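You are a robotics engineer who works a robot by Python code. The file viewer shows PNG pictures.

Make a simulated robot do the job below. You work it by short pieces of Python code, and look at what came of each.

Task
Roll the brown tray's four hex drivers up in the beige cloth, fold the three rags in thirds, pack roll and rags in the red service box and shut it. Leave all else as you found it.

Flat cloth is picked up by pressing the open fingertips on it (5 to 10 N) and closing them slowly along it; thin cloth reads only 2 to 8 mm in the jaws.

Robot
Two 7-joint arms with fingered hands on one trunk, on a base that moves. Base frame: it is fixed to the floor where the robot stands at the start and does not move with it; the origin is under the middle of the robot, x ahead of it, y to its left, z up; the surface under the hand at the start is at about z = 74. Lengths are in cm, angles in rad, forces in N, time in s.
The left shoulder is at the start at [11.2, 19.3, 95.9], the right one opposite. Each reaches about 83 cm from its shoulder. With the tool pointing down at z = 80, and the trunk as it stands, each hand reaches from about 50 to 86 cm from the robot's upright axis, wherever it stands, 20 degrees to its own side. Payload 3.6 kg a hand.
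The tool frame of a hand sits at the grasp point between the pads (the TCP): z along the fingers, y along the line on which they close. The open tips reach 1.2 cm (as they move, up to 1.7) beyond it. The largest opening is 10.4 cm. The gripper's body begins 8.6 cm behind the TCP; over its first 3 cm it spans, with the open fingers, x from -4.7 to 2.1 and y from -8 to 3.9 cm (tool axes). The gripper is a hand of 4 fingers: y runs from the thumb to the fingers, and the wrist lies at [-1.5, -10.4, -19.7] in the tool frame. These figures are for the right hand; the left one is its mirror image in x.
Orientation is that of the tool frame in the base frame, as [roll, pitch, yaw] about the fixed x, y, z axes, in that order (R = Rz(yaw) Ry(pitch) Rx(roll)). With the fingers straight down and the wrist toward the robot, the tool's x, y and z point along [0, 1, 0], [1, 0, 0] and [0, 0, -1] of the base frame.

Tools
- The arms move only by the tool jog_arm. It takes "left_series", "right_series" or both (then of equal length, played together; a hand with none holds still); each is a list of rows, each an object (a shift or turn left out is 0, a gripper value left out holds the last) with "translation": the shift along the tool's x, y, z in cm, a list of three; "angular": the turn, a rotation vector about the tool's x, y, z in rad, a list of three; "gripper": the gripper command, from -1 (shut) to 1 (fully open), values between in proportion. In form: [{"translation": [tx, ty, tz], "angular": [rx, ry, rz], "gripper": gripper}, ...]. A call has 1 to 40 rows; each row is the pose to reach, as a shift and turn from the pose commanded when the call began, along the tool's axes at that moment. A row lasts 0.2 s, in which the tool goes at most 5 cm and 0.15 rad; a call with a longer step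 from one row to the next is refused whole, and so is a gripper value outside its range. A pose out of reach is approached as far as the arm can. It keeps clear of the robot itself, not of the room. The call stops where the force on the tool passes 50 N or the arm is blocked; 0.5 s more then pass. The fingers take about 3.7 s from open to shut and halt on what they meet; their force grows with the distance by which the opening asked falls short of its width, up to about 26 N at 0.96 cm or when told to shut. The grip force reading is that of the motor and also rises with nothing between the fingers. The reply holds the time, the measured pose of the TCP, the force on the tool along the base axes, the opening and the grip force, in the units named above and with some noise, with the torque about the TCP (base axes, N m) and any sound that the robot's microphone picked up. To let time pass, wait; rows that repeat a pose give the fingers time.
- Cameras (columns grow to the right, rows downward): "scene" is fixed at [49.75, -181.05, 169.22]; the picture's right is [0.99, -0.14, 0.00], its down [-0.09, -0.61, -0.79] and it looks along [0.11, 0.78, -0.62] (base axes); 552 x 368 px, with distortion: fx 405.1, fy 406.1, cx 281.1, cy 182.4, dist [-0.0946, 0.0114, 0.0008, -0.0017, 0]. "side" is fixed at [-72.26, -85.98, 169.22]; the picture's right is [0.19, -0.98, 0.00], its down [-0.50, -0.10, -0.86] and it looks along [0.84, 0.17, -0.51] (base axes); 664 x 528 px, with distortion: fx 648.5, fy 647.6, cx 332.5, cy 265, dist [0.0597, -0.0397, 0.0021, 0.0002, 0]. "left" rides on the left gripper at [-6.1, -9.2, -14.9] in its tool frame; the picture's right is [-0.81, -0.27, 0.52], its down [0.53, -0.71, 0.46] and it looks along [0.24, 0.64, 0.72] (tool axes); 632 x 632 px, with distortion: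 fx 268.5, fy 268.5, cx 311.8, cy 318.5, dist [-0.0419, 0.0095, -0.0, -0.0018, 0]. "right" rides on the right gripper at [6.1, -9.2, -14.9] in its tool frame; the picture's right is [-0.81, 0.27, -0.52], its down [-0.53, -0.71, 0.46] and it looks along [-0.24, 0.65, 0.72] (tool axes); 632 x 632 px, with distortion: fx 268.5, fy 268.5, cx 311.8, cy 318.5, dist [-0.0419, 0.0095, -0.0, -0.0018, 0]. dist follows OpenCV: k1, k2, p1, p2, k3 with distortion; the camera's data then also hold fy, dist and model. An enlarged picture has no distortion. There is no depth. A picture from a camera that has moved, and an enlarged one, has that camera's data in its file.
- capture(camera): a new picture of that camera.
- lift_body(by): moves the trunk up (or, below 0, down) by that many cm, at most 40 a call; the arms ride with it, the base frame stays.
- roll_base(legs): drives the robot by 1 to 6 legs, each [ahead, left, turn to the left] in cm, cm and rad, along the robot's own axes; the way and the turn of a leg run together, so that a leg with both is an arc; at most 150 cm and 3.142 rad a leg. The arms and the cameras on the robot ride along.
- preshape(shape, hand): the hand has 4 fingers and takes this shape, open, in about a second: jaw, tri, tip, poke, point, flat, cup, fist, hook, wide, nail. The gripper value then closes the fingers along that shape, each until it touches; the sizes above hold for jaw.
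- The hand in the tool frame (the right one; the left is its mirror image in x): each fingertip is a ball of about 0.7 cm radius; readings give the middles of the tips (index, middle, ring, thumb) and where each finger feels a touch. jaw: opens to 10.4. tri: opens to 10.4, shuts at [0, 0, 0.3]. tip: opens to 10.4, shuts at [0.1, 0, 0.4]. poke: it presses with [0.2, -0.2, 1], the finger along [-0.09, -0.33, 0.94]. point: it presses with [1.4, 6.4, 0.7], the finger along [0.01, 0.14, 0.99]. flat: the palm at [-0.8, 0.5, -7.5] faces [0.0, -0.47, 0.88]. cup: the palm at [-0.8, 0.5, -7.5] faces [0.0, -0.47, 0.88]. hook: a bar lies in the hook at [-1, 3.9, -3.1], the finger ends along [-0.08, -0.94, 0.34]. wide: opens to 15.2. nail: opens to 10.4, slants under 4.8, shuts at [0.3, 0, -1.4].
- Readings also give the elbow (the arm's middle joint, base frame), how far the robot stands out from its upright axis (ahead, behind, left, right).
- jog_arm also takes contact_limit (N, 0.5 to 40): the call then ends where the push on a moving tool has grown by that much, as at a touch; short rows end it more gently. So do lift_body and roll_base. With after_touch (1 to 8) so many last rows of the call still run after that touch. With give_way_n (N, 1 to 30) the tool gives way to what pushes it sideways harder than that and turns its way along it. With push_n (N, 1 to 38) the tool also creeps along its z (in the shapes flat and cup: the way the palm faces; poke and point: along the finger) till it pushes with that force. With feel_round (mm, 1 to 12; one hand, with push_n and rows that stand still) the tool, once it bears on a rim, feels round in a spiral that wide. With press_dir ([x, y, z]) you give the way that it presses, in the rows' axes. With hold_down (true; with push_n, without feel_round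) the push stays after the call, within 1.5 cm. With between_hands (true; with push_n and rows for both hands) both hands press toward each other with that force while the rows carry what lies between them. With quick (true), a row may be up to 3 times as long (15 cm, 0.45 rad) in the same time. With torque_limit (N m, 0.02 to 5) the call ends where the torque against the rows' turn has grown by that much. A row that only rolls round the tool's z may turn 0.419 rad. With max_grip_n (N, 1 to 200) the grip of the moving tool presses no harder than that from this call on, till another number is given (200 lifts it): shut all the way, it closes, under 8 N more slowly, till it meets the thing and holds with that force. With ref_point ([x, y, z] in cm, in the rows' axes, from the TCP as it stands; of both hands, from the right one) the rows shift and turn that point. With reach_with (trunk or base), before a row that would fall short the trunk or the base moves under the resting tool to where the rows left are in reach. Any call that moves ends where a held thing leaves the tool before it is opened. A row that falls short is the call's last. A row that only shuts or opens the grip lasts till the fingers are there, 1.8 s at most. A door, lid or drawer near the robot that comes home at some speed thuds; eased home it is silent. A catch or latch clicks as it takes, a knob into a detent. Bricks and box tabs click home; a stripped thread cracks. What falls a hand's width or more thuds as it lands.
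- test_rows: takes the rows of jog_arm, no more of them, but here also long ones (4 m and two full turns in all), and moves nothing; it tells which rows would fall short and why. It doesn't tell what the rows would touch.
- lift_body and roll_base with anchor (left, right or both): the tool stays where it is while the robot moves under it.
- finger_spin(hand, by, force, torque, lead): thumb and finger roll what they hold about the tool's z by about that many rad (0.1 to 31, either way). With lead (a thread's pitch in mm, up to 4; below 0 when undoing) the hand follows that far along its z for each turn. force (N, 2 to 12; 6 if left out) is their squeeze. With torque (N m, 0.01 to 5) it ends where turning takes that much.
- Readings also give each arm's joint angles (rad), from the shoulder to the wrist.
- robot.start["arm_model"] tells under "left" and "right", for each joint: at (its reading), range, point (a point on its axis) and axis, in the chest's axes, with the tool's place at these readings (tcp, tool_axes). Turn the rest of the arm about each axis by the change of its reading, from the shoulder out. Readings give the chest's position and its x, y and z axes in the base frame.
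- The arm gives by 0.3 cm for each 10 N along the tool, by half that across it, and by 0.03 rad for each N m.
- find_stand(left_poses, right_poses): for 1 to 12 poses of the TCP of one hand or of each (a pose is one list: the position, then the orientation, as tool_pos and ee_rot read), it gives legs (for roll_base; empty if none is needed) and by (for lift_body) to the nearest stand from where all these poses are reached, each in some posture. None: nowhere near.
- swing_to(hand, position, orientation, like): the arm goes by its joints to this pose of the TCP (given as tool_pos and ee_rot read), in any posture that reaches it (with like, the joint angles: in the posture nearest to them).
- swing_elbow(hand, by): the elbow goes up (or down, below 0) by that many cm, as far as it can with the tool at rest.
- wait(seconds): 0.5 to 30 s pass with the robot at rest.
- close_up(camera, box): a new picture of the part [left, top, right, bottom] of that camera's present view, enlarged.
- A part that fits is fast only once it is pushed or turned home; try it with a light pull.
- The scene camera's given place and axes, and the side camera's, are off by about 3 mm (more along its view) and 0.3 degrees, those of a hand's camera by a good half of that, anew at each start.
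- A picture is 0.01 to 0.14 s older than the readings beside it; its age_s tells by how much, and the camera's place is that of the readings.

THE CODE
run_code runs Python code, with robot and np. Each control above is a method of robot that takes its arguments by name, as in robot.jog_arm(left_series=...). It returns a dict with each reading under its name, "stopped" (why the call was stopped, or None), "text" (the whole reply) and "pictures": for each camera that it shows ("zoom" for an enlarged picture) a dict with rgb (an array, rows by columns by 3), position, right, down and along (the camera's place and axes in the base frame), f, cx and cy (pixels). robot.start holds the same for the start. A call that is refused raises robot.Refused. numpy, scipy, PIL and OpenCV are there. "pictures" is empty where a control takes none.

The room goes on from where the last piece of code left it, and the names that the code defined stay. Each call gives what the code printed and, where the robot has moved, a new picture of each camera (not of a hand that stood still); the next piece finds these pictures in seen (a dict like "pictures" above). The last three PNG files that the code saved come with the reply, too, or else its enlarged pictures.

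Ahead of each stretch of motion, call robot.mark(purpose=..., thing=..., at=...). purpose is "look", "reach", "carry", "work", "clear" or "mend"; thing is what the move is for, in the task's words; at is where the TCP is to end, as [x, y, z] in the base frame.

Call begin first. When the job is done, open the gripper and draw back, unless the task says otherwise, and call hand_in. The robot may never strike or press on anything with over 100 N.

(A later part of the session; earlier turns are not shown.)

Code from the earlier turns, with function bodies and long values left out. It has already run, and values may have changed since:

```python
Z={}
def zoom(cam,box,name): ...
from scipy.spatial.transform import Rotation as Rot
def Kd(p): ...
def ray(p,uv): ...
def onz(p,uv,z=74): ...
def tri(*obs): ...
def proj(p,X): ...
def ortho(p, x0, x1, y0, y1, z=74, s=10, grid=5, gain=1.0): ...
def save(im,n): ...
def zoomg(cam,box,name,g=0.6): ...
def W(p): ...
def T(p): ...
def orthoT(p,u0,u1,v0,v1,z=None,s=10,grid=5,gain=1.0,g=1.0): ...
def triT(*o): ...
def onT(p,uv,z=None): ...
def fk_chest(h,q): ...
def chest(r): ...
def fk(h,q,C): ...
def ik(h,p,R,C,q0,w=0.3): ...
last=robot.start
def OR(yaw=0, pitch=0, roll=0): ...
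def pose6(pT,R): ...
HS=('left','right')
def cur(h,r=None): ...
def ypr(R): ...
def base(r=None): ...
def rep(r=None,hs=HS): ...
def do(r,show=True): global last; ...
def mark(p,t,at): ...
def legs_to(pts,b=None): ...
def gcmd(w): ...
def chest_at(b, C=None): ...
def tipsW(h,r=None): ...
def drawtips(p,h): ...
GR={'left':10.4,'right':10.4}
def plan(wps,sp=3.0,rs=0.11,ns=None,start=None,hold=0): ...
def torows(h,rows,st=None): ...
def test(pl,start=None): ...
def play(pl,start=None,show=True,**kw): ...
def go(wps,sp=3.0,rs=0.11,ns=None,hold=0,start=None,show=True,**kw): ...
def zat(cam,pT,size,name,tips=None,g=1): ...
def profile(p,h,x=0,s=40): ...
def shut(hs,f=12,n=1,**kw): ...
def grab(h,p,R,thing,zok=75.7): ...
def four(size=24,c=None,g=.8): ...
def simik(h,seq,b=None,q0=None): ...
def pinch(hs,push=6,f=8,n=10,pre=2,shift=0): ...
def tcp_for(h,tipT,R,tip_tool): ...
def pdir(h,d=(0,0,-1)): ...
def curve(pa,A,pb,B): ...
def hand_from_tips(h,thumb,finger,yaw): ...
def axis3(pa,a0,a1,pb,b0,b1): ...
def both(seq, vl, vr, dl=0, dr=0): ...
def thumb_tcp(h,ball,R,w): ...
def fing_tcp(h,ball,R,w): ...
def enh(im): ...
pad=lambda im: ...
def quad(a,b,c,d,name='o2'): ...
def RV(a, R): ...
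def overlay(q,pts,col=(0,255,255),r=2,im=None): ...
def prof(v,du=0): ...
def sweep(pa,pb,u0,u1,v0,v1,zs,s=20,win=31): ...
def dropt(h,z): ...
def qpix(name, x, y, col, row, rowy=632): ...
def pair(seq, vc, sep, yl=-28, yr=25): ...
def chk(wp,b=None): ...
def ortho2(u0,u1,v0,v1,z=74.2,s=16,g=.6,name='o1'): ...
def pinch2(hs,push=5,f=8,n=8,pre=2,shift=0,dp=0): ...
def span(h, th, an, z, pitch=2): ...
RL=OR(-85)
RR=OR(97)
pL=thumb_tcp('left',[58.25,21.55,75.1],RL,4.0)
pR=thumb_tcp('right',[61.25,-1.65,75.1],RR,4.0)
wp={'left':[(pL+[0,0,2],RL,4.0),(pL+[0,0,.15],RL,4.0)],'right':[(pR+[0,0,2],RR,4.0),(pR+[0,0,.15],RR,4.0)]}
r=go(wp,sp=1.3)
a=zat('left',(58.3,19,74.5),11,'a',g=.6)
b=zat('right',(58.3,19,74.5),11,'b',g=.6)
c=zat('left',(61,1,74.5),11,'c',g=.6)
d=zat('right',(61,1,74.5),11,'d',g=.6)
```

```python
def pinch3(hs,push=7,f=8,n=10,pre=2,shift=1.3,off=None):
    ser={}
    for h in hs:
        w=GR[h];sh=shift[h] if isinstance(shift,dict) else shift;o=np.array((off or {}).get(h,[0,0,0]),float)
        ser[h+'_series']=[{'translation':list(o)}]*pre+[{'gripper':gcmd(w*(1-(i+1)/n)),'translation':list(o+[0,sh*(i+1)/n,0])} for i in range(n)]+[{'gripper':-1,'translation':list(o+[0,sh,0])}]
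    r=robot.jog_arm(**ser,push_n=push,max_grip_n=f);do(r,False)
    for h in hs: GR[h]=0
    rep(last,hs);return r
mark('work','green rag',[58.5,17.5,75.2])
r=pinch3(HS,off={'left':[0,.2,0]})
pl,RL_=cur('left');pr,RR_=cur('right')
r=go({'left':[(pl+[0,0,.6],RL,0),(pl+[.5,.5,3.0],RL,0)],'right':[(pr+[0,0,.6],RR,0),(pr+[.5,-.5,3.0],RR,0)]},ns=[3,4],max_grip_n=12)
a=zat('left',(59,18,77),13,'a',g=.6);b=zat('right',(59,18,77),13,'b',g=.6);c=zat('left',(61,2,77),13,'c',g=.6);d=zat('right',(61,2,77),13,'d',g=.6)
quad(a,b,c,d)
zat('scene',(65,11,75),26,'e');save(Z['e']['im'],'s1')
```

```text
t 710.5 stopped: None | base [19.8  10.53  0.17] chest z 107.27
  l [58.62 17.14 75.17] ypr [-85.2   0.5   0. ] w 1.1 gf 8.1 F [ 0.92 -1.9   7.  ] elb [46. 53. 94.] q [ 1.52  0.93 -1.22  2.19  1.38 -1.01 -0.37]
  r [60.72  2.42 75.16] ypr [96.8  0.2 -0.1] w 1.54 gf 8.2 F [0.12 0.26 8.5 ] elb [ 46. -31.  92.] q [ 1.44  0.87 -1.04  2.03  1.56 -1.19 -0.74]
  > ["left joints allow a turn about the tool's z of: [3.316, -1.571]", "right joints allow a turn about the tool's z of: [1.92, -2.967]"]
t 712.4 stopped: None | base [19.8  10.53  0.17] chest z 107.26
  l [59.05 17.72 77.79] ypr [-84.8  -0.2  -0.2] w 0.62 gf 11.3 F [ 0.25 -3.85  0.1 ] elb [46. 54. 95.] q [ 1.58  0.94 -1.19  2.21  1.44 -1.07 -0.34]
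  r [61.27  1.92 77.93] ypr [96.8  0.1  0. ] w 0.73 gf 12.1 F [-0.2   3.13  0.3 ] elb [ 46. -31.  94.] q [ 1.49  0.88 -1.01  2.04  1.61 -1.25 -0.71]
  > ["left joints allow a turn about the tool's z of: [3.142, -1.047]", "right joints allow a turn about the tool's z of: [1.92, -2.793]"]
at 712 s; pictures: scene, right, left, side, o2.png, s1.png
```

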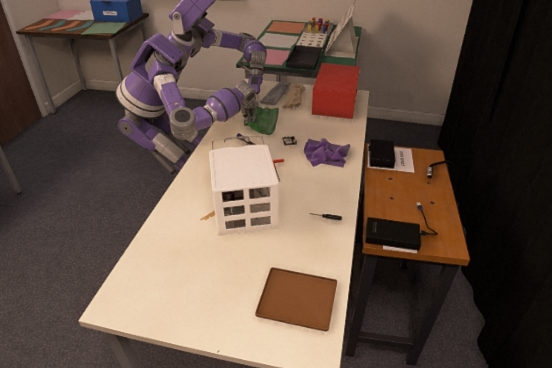

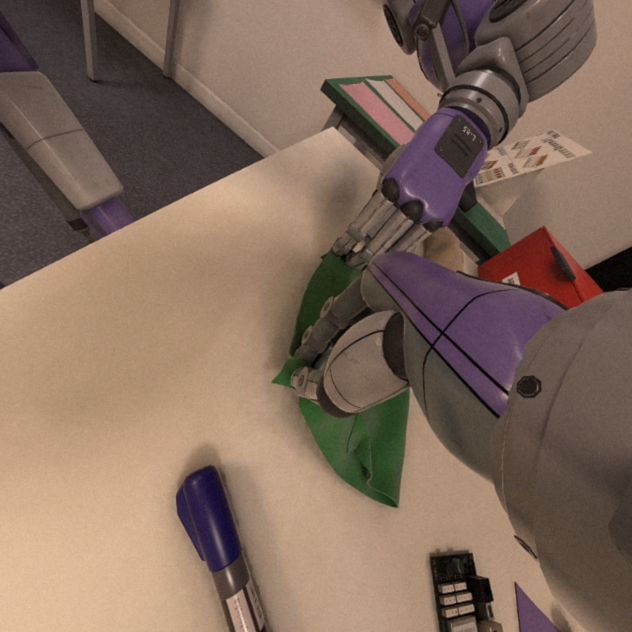

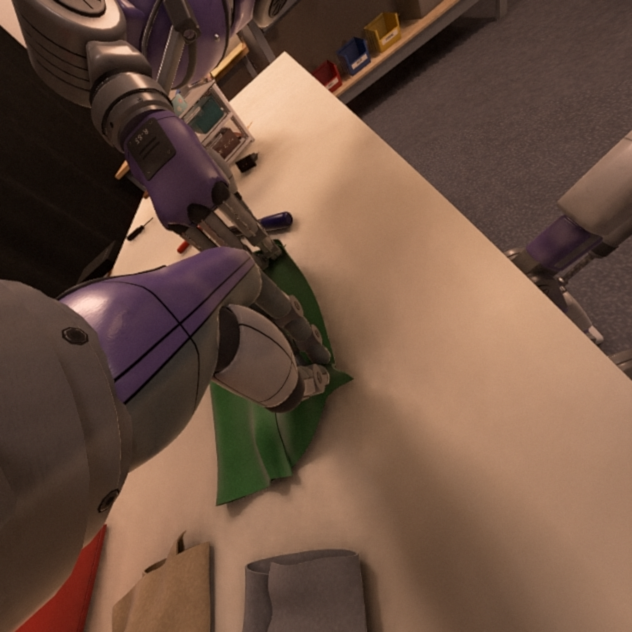

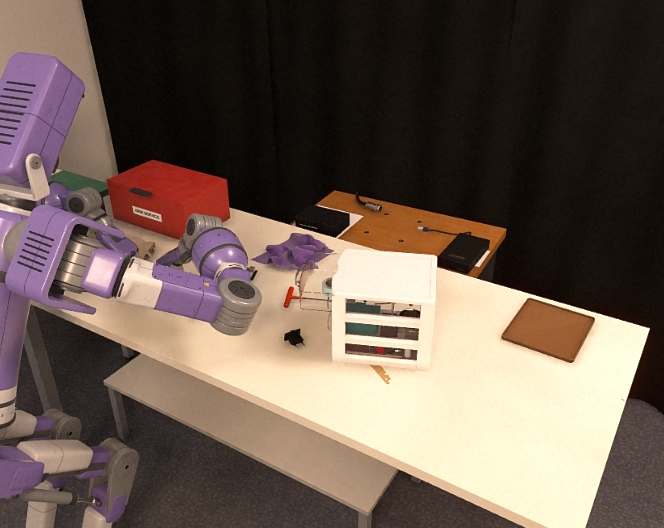

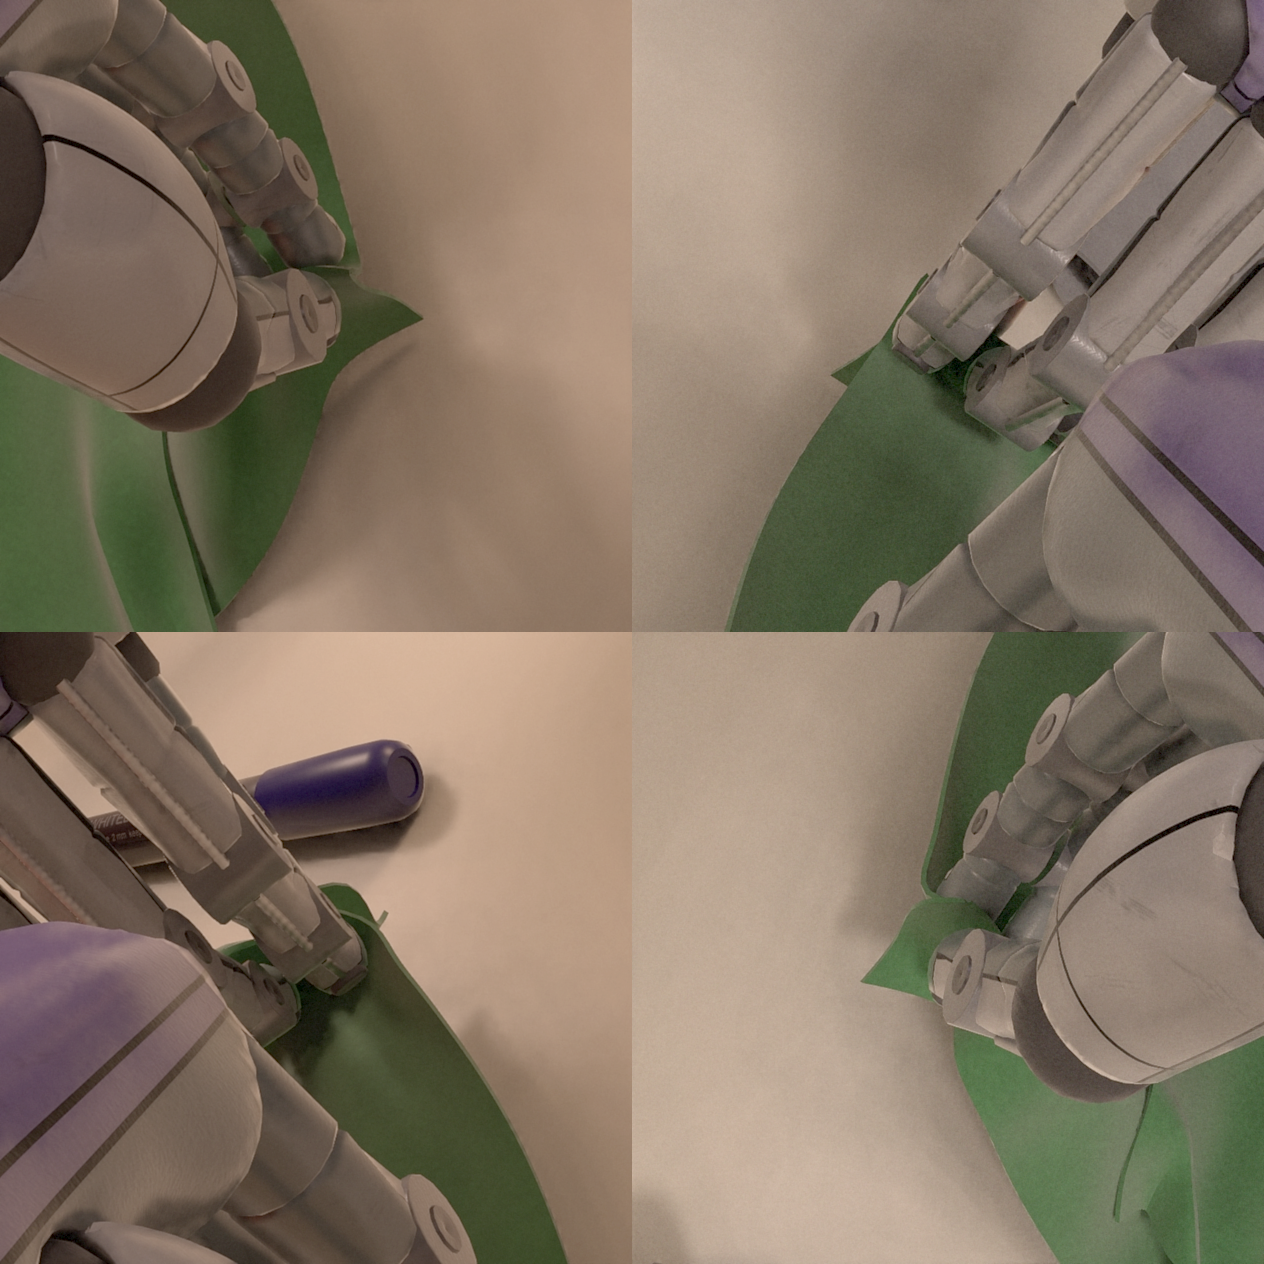

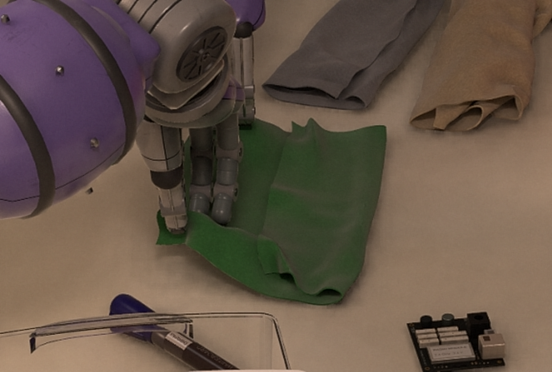

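```python
def RA(a,R,th):
    # lean body toward direction th (deg from +u) by a
    ax=np.array([-np.sin(np.radians(th)),np.cos(np.radians(th)),0])
    return Rot.from_rotvec(np.radians(a)*W(ax)).as_matrix()@R
def flip(seq,FL,FR,th,RL,RR):
    n=np.array([np.cos(np.radians(th)),np.sin(np.radians(th)),0]);t=np.array([-n[1],n[0],0]);L=[];Rr=[]
    for s in seq:
        d,z,a,w=s[:4];sp=s[4] if len(s)>4 else 0
        L.append((np.r_[FL,z]+d*n+sp*t,RA(a,RL,th),w));Rr.append((np.r_[FR,z]+d*n-sp*t,RA(a,RR,th),w))
    return {'left':L,'right':Rr}
FL=(64.5,18.2);FR=(66.7,2.85)
wp=flip([(-4.7,78.4,3,0),(-2.8,79.8,10,0),(0,80.3,18,0),(2.4,79.5,26,0),(3.9,77.9,33,0)],FL,FR,7,RL,RR)
chk(wp)
pl_=robot.capture(camera='left')['pictures']['left'];pr_=robot.capture(camera='right')['pictures']['right']
print(onT(pl_,(218,503),74.8),onT(pr_,(397,505),74.8))
```

```text
l [59.84 17.63 78.4 ] [-85.   0.  -3.] q [ 1.6   0.92 -1.17  2.14  1.52 -1.1  -0.38] err 0.0 0.00 elb [47. 53. 95.] wr [61. 28. 98.]
  l [61.72 17.86 79.8 ] [-85.   0. -10.] q [ 1.64  0.86 -1.14  1.98  1.69 -1.2  -0.45] err 0.0 0.00 elb [48. 52. 96.] wr [66. 29. 99.]
  l [64.5 18.2 80.3] [-85.   1. -18.] q [ 1.67  0.76 -1.12  1.74  1.84 -1.32 -0.54] err 0.0 0.00 elb [51. 50. 95.] wr [71. 29. 98.]
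  l [66.88 18.49 79.5 ] [-85.   1. -26.] q [ 1.69  0.66 -1.12  1.48  1.93 -1.43 -0.63] err 0.0 0.00 elb [52. 47. 95.] wr [76. 30. 96.]
  l [68.37 18.68 77.9 ] [-85.   1. -33.] q [ 1.69  0.55 -1.13  1.24  1.98 -1.53 -0.71] err 0.0 0.00 elb [54. 44. 94.] wr [79. 30. 93.]
  r [62.04  2.28 78.4 ] [97. -0.  3.] q [ 1.52  0.84 -1.02  1.97  1.65 -1.3  -0.71] err 0.0 0.00 elb [ 48. -30.  94.] wr [66. -8. 98.]
  r [63.92  2.51 79.8 ] [97. -0. 10.] q [ 1.6   0.74 -1.02  1.79  1.75 -1.42 -0.72] err 0.0 0.00 elb [ 50. -28.  94.] wr [70. -7. 99.]
  r [66.7   2.85 80.3 ] [97. -0. 18.] q [ 1.67  0.62 -1.04  1.53  1.83 -1.55 -0.76] err 0.0 0.00 elb [ 53. -24.  94.] wr [75. -7. 99.]
  r [69.08  3.14 79.5 ] [97. -0. 26.] q [ 1.72  0.48 -1.07  1.22  1.87 -1.67 -0.84] err 0.0 0.00 elb [ 55. -21.  95.] wr [80. -6. 97.]
  r [70.57  3.33 77.9 ] [97. -0. 33.] q [ 1.76  0.34 -1.1   0.9   1.88 -1.77 -0.94] err 0.0 0.00 elb [ 57. -16.  95.] wr [84. -6. 94.]
[71.24 22.99 74.8 ] [73.87 -1.01 74.8 ]
at 712 s; pictures: none, as the robot has not moved
```

```python
FL=(63.9,18.0);FR=(66.05,2.7)
wp=flip([(-4.0,78.7,4,0),(-2.5,79.8,10,0),(0,80.3,18,0),(2.4,79.5,26,0),(3.9,77.9,33,0)],FL,FR,7,RL,RR)
mark('work','green rag',wp['left'][-1][0])
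r=go(wp,sp=1.0,rs=.06)
a=zat('left',(67,19,76),16,'a',g=.6);b=zat('scene',(67,11,76),22,'b',g=.6);c=zat('side',(67,11,76),25,'c',g=.6);d=zat('right',(69,2,76),16,'d',g=.6)
quad(a,d,b,c)
```

```text
t 715.6 stopped: None | base [19.8  10.53  0.17] chest z 107.24
  l [67.85 18.57 77.91] ypr [-84.8   1.  -32.9] w 0.61 gf 11.9 F [-0.69 -1.    0.8 ] elb [54. 45. 94.] q [ 1.7   0.57 -1.16  1.27  2.   -1.51 -0.7 ]
  r [69.9   3.19 77.82] ypr [97.2 -0.3 32.8] w 0.58 gf 12.2 F [-0.5  -0.08  0.7 ] elb [ 56. -17.  95.] q [ 1.74  0.36 -1.09  0.96  1.88 -1.76 -0.91]
  > ["left joints allow a turn about the tool's z of: [0.698, -3.491]", "right joints allow a turn about the tool's z of: [3.316, -0.349]"]
at 719 s; pictures: scene, right, left, side, o2.png
```

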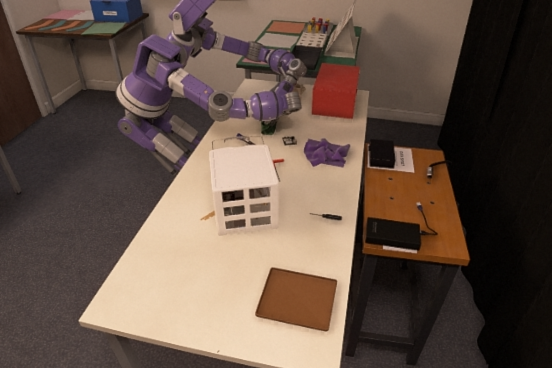

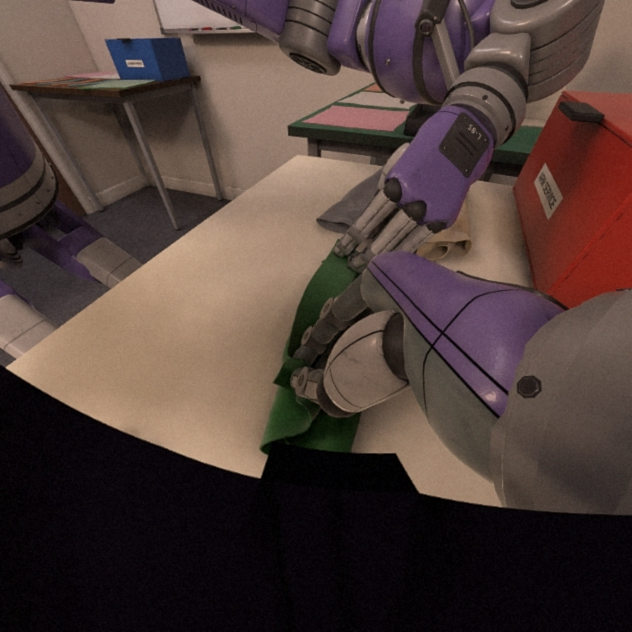

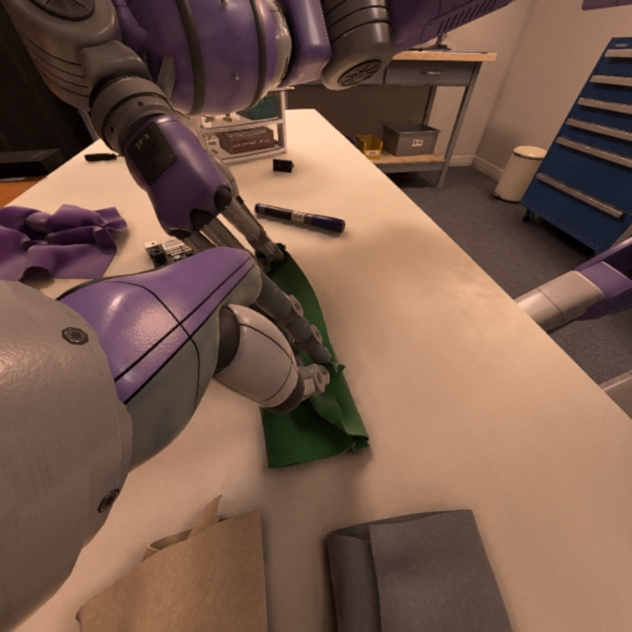

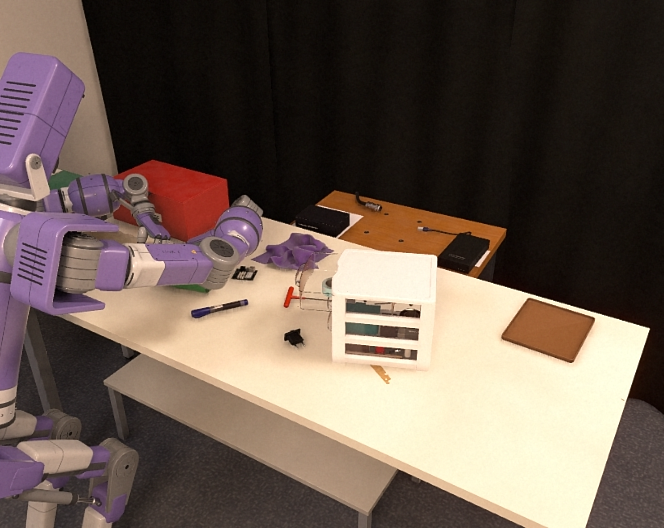

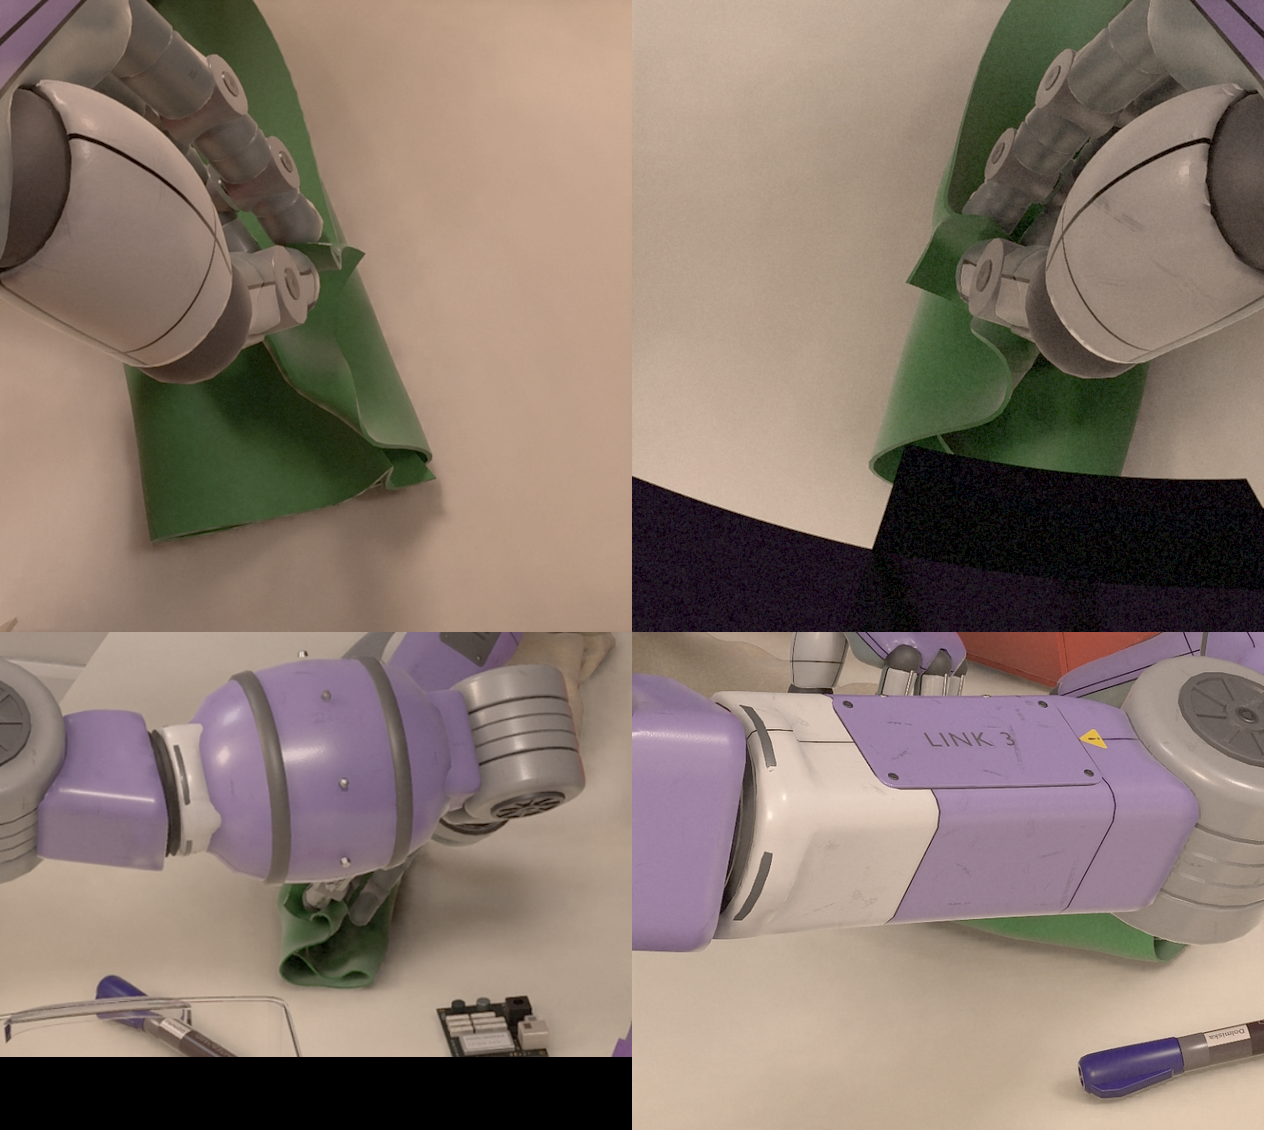

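```python
for n,(x,y),c_,r__,z in [('a',(152,542),0,0,74.6),('a',(430,460),0,0,75.0),('a',(436,480),0,0,74.3),('a',(345,272),0,0,75.0),('d',(870,465),1,0,75.0),('d',(915,300),1,0,75.0),('d',(1125,470),1,0,74.7),('d',(1148,365),1,0,74.7)]:
    p,uv=qpix(n,x,y,c_,r__);print(n,x,y,onT(p,uv,z))
print(T(tipsW('left')),T(tipsW('right')))
a=zat('left',(67,8,77),14,'a',g=.6);d=zat('right',(67,14,77),14,'d',g=.6)
save(np.hstack([a['im'],d['im']]),'s1')
```

```text
a 152 542 [71.72 23.2  74.6 ]
a 430 460 [65.01 22.79 75.  ]
a 436 480 [64.84 23.06 74.3 ]
a 345 272 [65.7 17.4 75. ]
d 870 465 [68.71 -1.85 75.  ]
d 915 300 [67.67  2.34 75.  ]
d 1125 470 [74.33  0.51 74.7 ]
d 1148 365 [74.12  3.22 74.7 ]
[[67.27 17.6  77.98]
 [68.7  17.67 77.04]
 [70.16 18.3  76.42]
 [67.71 19.09 77.83]] [[69.08  4.2  77.82]
 [70.52  4.26 76.87]
 [72.14  3.85 76.33]
 [69.87  2.65 77.8 ]]
at 723 s; pictures: s1.png
```

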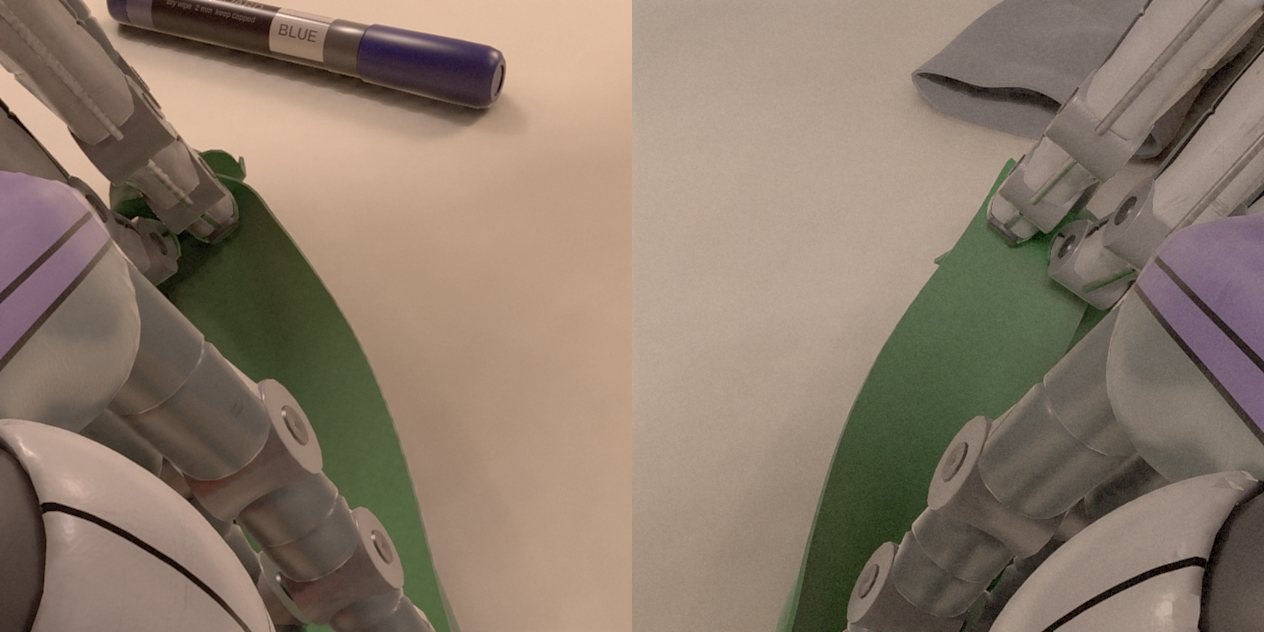

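```python
w0=flip([(2.9,78.0,33,0)],FL,FR,7,RL,RR)
w1=flip([(3.3,78.1,33,1.6,.3),(4.2,78.5,32,3.0,1.0),(5.2,80.0,28,4.0,2.2),(6.0,83,18,4.0,3.5)],FL,FR,7,RL,RR)
chk(w1)
mark('work','green rag',w0['left'][-1][0])
r=go(w0,ns=[3],show=False)
mark('clear','green rag',w1['left'][-1][0])
r=go(w1,ns=[4,3,3,4])
a=zat('left',(67,19,76),16,'a',g=.6);b=zat('scene',(67,11,76),22,'b',g=.6);c=zat('side',(67,11,76),25,'c',g=.6);d=zat('right',(69,2,76),16,'d',g=.6)
quad(a,d,b,c)
```

```text
l [67.14 18.7  78.1 ] [-85.   1. -33.] q [ 1.69  0.6  -1.15  1.32  2.   -1.5  -0.68] err 0.0 0.00 elb [53. 45. 94.] wr [78. 31. 94.]
  l [67.95 19.5  78.5 ] [-85.   1. -32.] q [ 1.7   0.6  -1.15  1.29  2.   -1.52 -0.7 ] err 0.0 0.00 elb [53. 45. 95.] wr [79. 31. 94.]
  l [68.79 20.82 80.  ] [-85.   1. -28.] q [ 1.73  0.64 -1.13  1.34  1.98 -1.51 -0.71] err 0.0 0.00 elb [53. 47. 96.] wr [78. 32. 97.]
  l [69.43 22.21 83.  ] [-85.   1. -18.] q [ 1.77  0.74 -1.1   1.51  1.92 -1.45 -0.69] err 0.0 0.00 elb [52. 49. 97.] wr [ 76.  33. 101.]
  r [69.36  2.8  78.1 ] [97. -0. 33.] q [ 1.73  0.39 -1.08  1.01  1.89 -1.76 -0.89] err 0.0 0.00 elb [ 56. -18.  94.] wr [83. -6. 94.]
  r [70.34  2.22 78.5 ] [97. -0. 32.] q [ 1.75  0.39 -1.08  0.97  1.88 -1.77 -0.92] err 0.0 0.00 elb [ 56. -18.  95.] wr [83. -7. 94.]
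  r [71.48  1.15 80.  ] [97. -0. 28.] q [ 1.78  0.42 -1.06  1.01  1.87 -1.77 -0.94] err 0.0 0.00 elb [ 56. -19.  96.] wr [83. -8. 97.]
  r [72.43 -0.04 83.  ] [97. -0. 18.] q [ 1.79  0.53 -1.02  1.21  1.84 -1.7  -0.92] err 0.0 0.00 elb [ 55. -22.  97.] wr [ 81.  -9. 101.]
t 727.2 stopped: None | base [19.8  10.53  0.17] chest z 107.21
  l [69.37 22.2  83.04] ypr [-85.    0.5 -18.1] w 4.01 gf 0.0 F [-0.41 -0.05  0.3 ] elb [52. 49. 98.] q [ 1.78  0.74 -1.11  1.51  1.93 -1.45 -0.69]
  r [72.4  -0.04 83.06] ypr [97.   0.1 18. ] w 3.98 gf 0.1 F [-0.35 -0.77  0.2 ] elb [ 55. -22.  97.] q [ 1.81  0.54 -1.04  1.21  1.86 -1.68 -0.93]
  > ["left joints allow a turn about the tool's z of: [1.745, -4.014]", "right joints allow a turn about the tool's z of: [3.84, -0.698]"]
at 727 s; pictures: scene, right, left, side, o2.png
```

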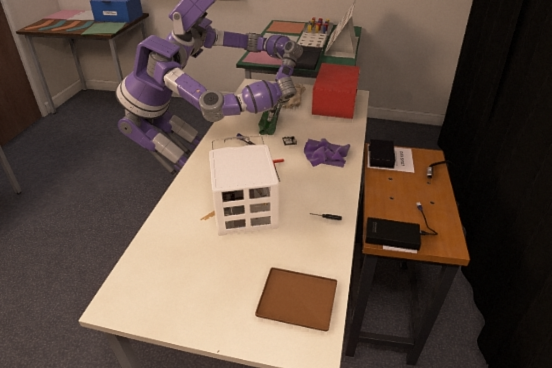

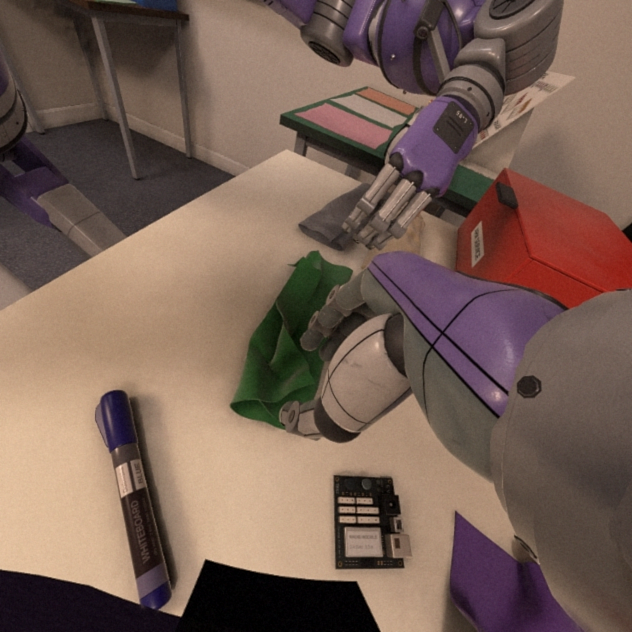

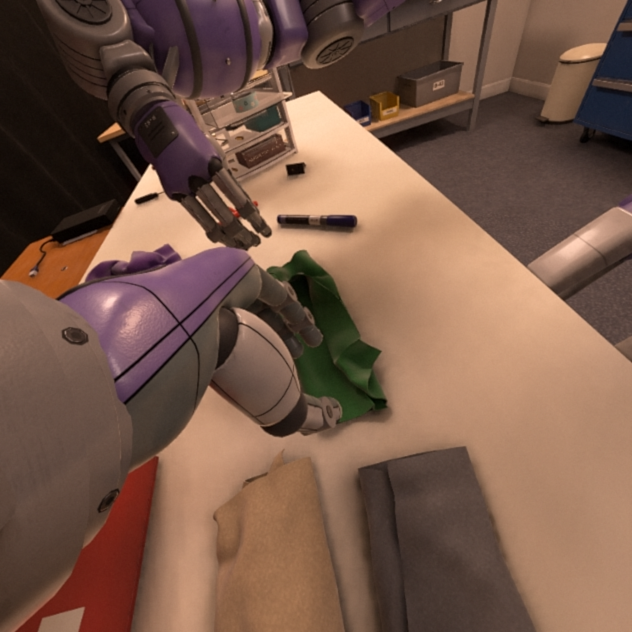

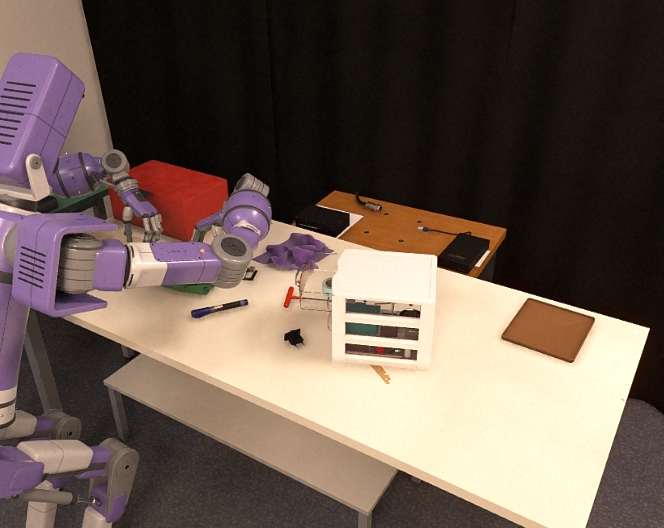

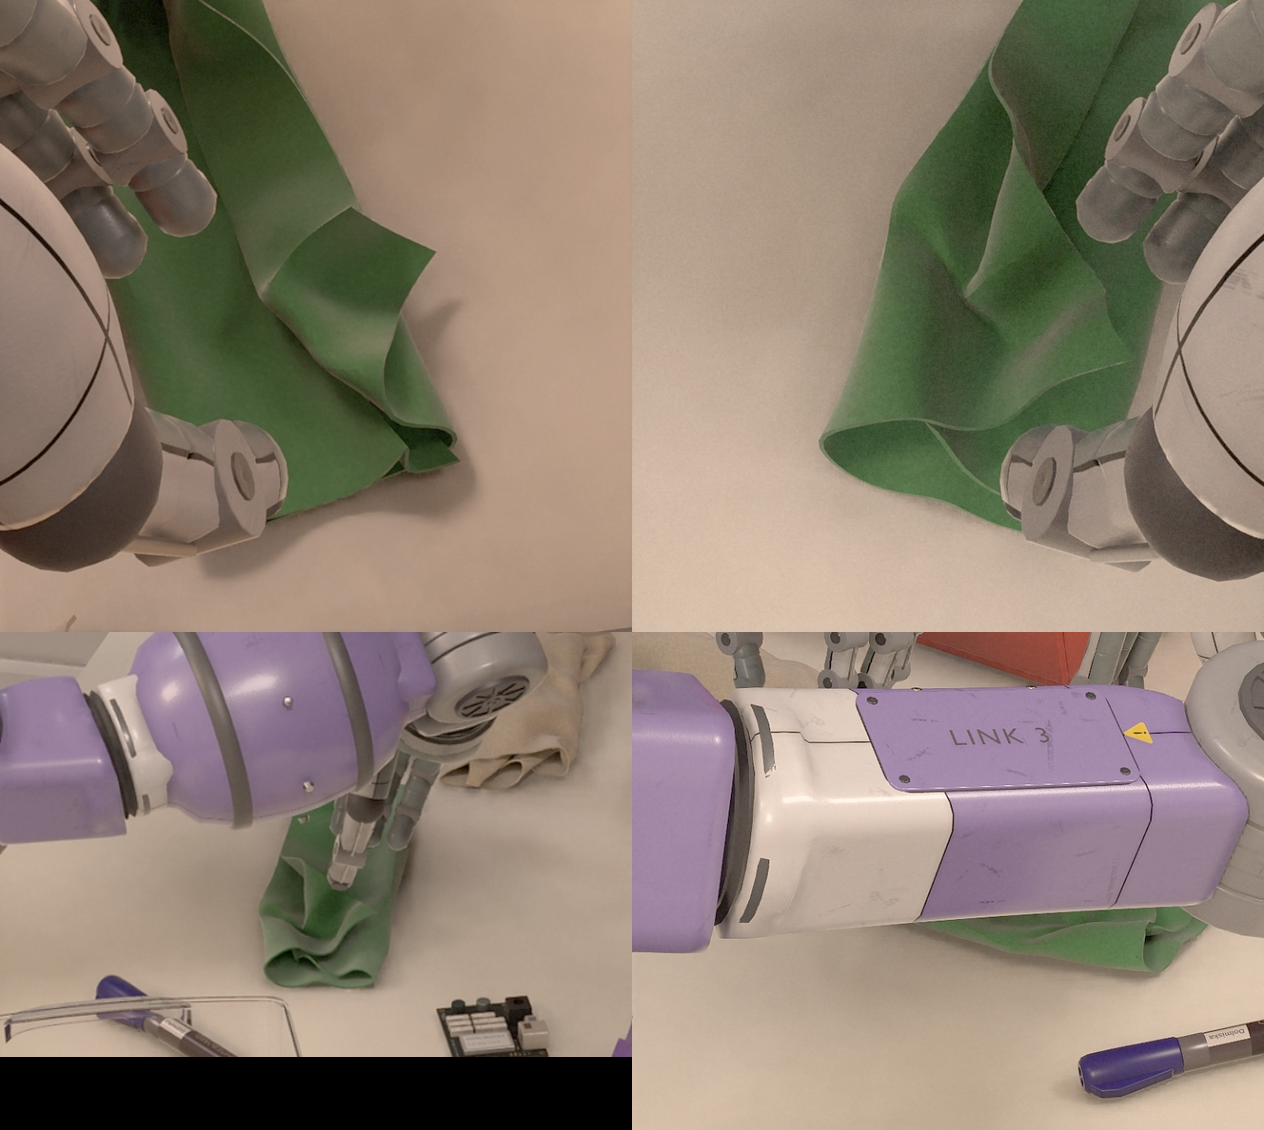

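```python
a=zat('left',(67,12,76),22,'a',g=.55);b=zat('right',(67,11,76),22,'b',g=.55);c=zat('left',(68,5,76),14,'c',g=.55);d=zat('right',(66,17,76),14,'d',g=.55)
quad(a,b,c,d)
```

```text
at 727 s; pictures: o2.png
```

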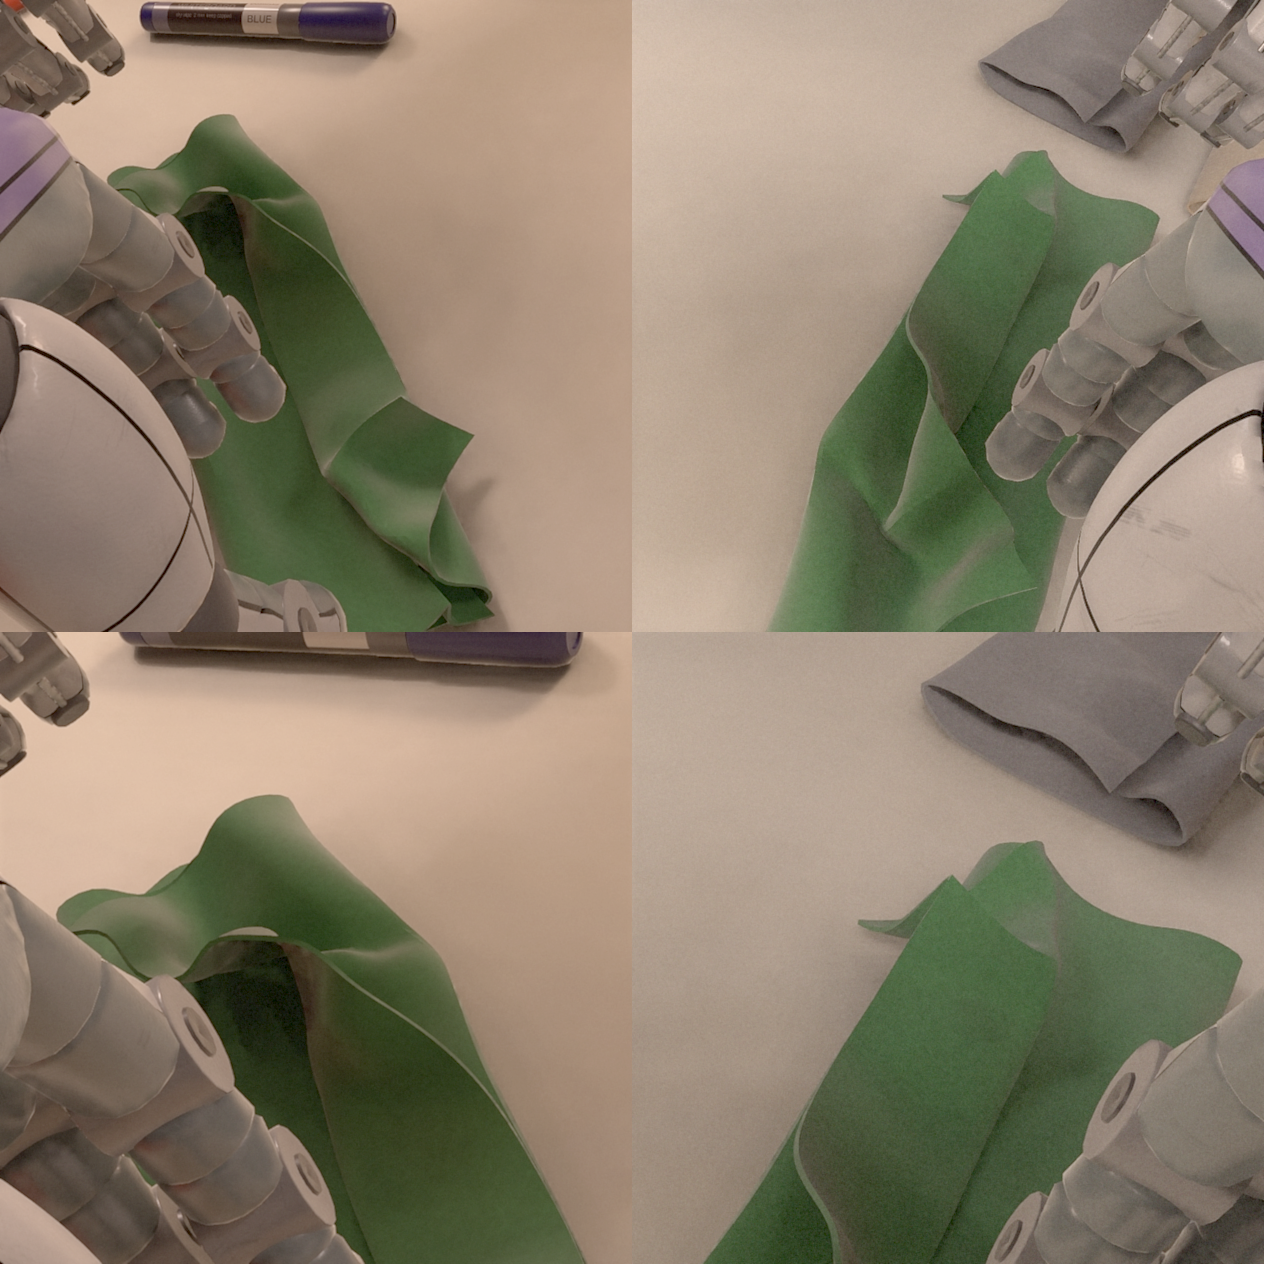

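```python
print('L tip',triT(qpix('a',474,436,0,0),qpix('d',858,921,1,1)))
print('L crease end',triT(qpix('a',403,397,0,0),qpix('d',952,877,1,1)))
print('L crease in',triT(qpix('a',325,472,0,0),qpix('d',1058,958,1,1)))
print('L side bend',triT(qpix('a',432,570,0,0),qpix('d',1038,842,1,1)))
def curve_match(n1,pts1,c1,r1,n2,pts2,c2,r2):
    from scipy.interpolate import interp1d
    P2=np.array(pts2,float);t=np.linspace(0,len(P2)-1,80);Q=interp1d(np.arange(len(P2)),P2,axis=0)(t)
    for x,y in pts1:
        res=[triT(qpix(n1,x,y,c1,r1),qpix(n2,q[0],q[1],c2,r2)) for q in Q]
        e=np.array([r[1][0] for r in res]);i=[k for k in range(len(e)) if (k==0 or e[k]<=e[k-1]) and (k==len(e)-1 or e[k]<=e[k+1]) and e[k]<.15]
        print((x,y),[(res[k][0].round(1).tolist(),round(float(e[k]),2)) for k in i])
curve_match('a',[(380,340),(350,283),(320,250),(280,222),(235,195),(205,192),(180,210)],0,0,'b',[(997,171),(950,240),(915,295),(908,325),(925,360),(935,400),(965,445),(1005,500),(1020,560),(1037,588)],1,0)
ortho2(58,80,-6,28,z=75.5,s=17)
```

```text
L tip (array([63.43, 17.75, 74.97]), array([0.07, 0.07]))
L crease end (array([65.38, 17.35, 77.67]), array([0.11, 0.11]))
L crease in (array([68.16, 18.16, 76.25]), array([0.01, 0.01]))
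L side bend (array([66.1 , 21.97, 76.07]), array([0.03, 0.03]))
(380, 340) [([65.0, 12.7, 74.6], 0.03)]
(350, 283) [([65.5, 11.2, 76.3], 0.07)]
(320, 250) [([66.2, 11.8, 79.0], 0.01), ([66.0, 9.6, 76.7], 0.01)]
(280, 222) [([67.1, 8.1, 77.3], 0.02)]
(235, 195) [([68.4, 6.4, 77.7], 0.02)]
(205, 192) [([69.5, 5.7, 77.7], 0.0)]
(180, 210) [([70.8, 5.3, 77.0], 0.03)]
at 727 s; pictures: o1.png
```

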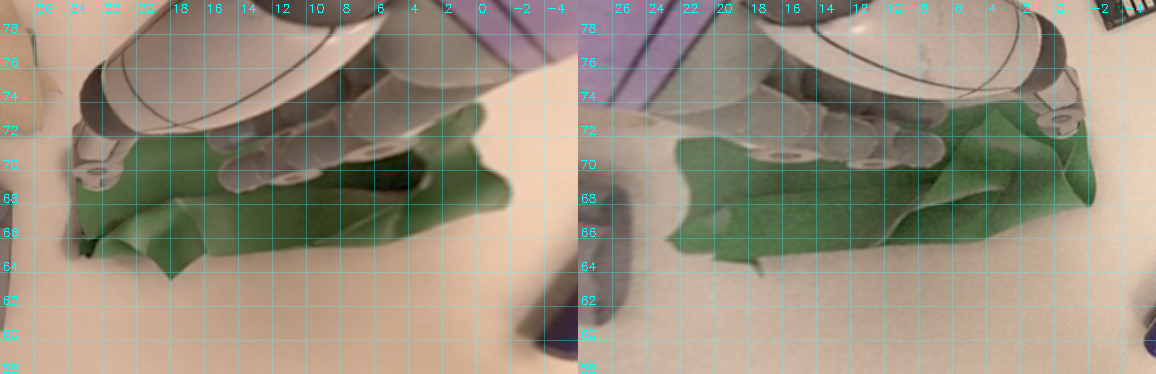

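```python
RL=RA(6,OR(-87,14),3);RR=RA(6,OR(93,14),3)
def ringT(h,p,R): return tcp_for(h,p,R,[2.75 if h=='left' else -2.75,.9,0])
def two(seq):
    return {'left':[(ringT('left',a,RL),RL,.4) for a,b in seq],'right':[(ringT('right',b,RR),RR,.4) for a,b in seq]}
wp=two([((64.5,17.5,81),(66,7,81)),((62.6,16.6,78.8),(63.8,8.0,78.8)),((63.0,16.6,76.95),(64.3,8.3,77.0)),((65.5,16.7,76.9),(66.6,8.3,76.95)),((68.0,16.9,76.9),(68.8,8.3,76.9))])
chk(wp)
mark('mend','green rag',wp['left'][-1][0])
r=go(wp,sp=1.3)
a=zat('left',(67,17,76),18,'a',g=.55);b=zat('right',(67,7,76),18,'b',g=.55);c=zat('scene',(67,11,76),18,'c',g=.55);d=zat('side',(66,11,76),22,'d',g=.55)
quad(a,b,c,d);print(T(tipsW('left')),T(tipsW('right')))
```

```text
l [61.7  18.23 81.07] [-86.  14.  -6.] q [ 1.52  0.98 -1.05  2.03  1.85 -1.   -0.69] err 0.0 0.00 elb [45. 55. 95.] wr [64. 33. 97.]
  l [59.8  17.33 78.87] [-86.  14.  -6.] q [ 1.46  0.99 -1.08  2.08  1.79 -0.94 -0.67] err 0.0 0.00 elb [44. 55. 95.] wr [62. 32. 95.]
  l [60.2  17.33 77.02] [-86.  14.  -6.] q [ 1.43  0.98 -1.1   2.04  1.78 -0.92 -0.72] err 0.0 0.00 elb [44. 54. 94.] wr [63. 32. 93.]
  l [62.7  17.43 76.97] [-86.  14.  -6.] q [ 1.46  0.93 -1.09  1.94  1.81 -0.96 -0.77] err 0.0 0.00 elb [45. 53. 93.] wr [65. 32. 93.]
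  l [65.2  17.63 76.97] [-86.  14.  -6.] q [ 1.49  0.88 -1.08  1.83  1.84 -1.01 -0.82] err 0.0 0.00 elb [46. 52. 93.] wr [68. 33. 93.]
  r [63.29  5.98 81.07] [92. 14.  6.] q [ 1.46  0.8  -0.92  1.9   1.8  -1.18 -0.73] err 0.0 0.00 elb [ 48. -29.  92.] wr [67. -9. 97.]
  r [61.09  6.98 78.87] [92. 14.  6.] q [ 1.4   0.81 -0.95  1.97  1.74 -1.12 -0.71] err 0.0 0.00 elb [ 46. -29.  91.] wr [65. -8. 95.]
  r [61.59  7.28 77.07] [92. 14.  6.] q [ 1.38  0.79 -0.96  1.93  1.72 -1.1  -0.75] err 0.0 0.00 elb [ 46. -29.  90.] wr [66. -7. 93.]
  r [63.89  7.28 77.02] [92. 14.  6.] q [ 1.41  0.74 -0.96  1.83  1.75 -1.14 -0.8 ] err 0.0 0.00 elb [ 48. -28.  90.] wr [68. -7. 93.]
  r [66.09  7.28 76.97] [92. 14.  6.] q [ 1.44  0.7  -0.96  1.73  1.76 -1.17 -0.85] err 0.0 0.00 elb [ 49. -27.  90.] wr [70. -7. 93.]
t 731.6 stopped: None | base [19.8  10.53  0.17] chest z 107.24
  l [65.28 17.61 76.96] ypr [-85.5  14.   -6.4] w 0.34 gf 0.0 F [-0.26  0.12  0.4 ] elb [46. 52. 93.] q [ 1.47  0.87 -1.05  1.83  1.83 -1.02 -0.82]
  r [66.16  7.31 76.95] ypr [91.8 13.6  6.2] w 0.38 gf 0.0 F [-0.32 -0.01  0.3 ] elb [ 49. -27.  90.] q [ 1.45  0.69 -0.96  1.73  1.76 -1.18 -0.85]
  > ["left joints allow a turn about the tool's z of: [2.618, -3.142]", "right joints allow a turn about the tool's z of: [3.316, -2.443]"]
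[[64.7  16.63 76.81]
 [66.43 16.67 76.69]
 [68.1  16.93 76.86]
 [65.29 18.49 76.41]] [[65.47  8.25 76.87]
 [67.16  8.36 76.58]
 [68.84  8.38 76.93]
 [66.12  6.53 76.44]]
at 732 s; pictures: scene, right, left, side, o2.png
```

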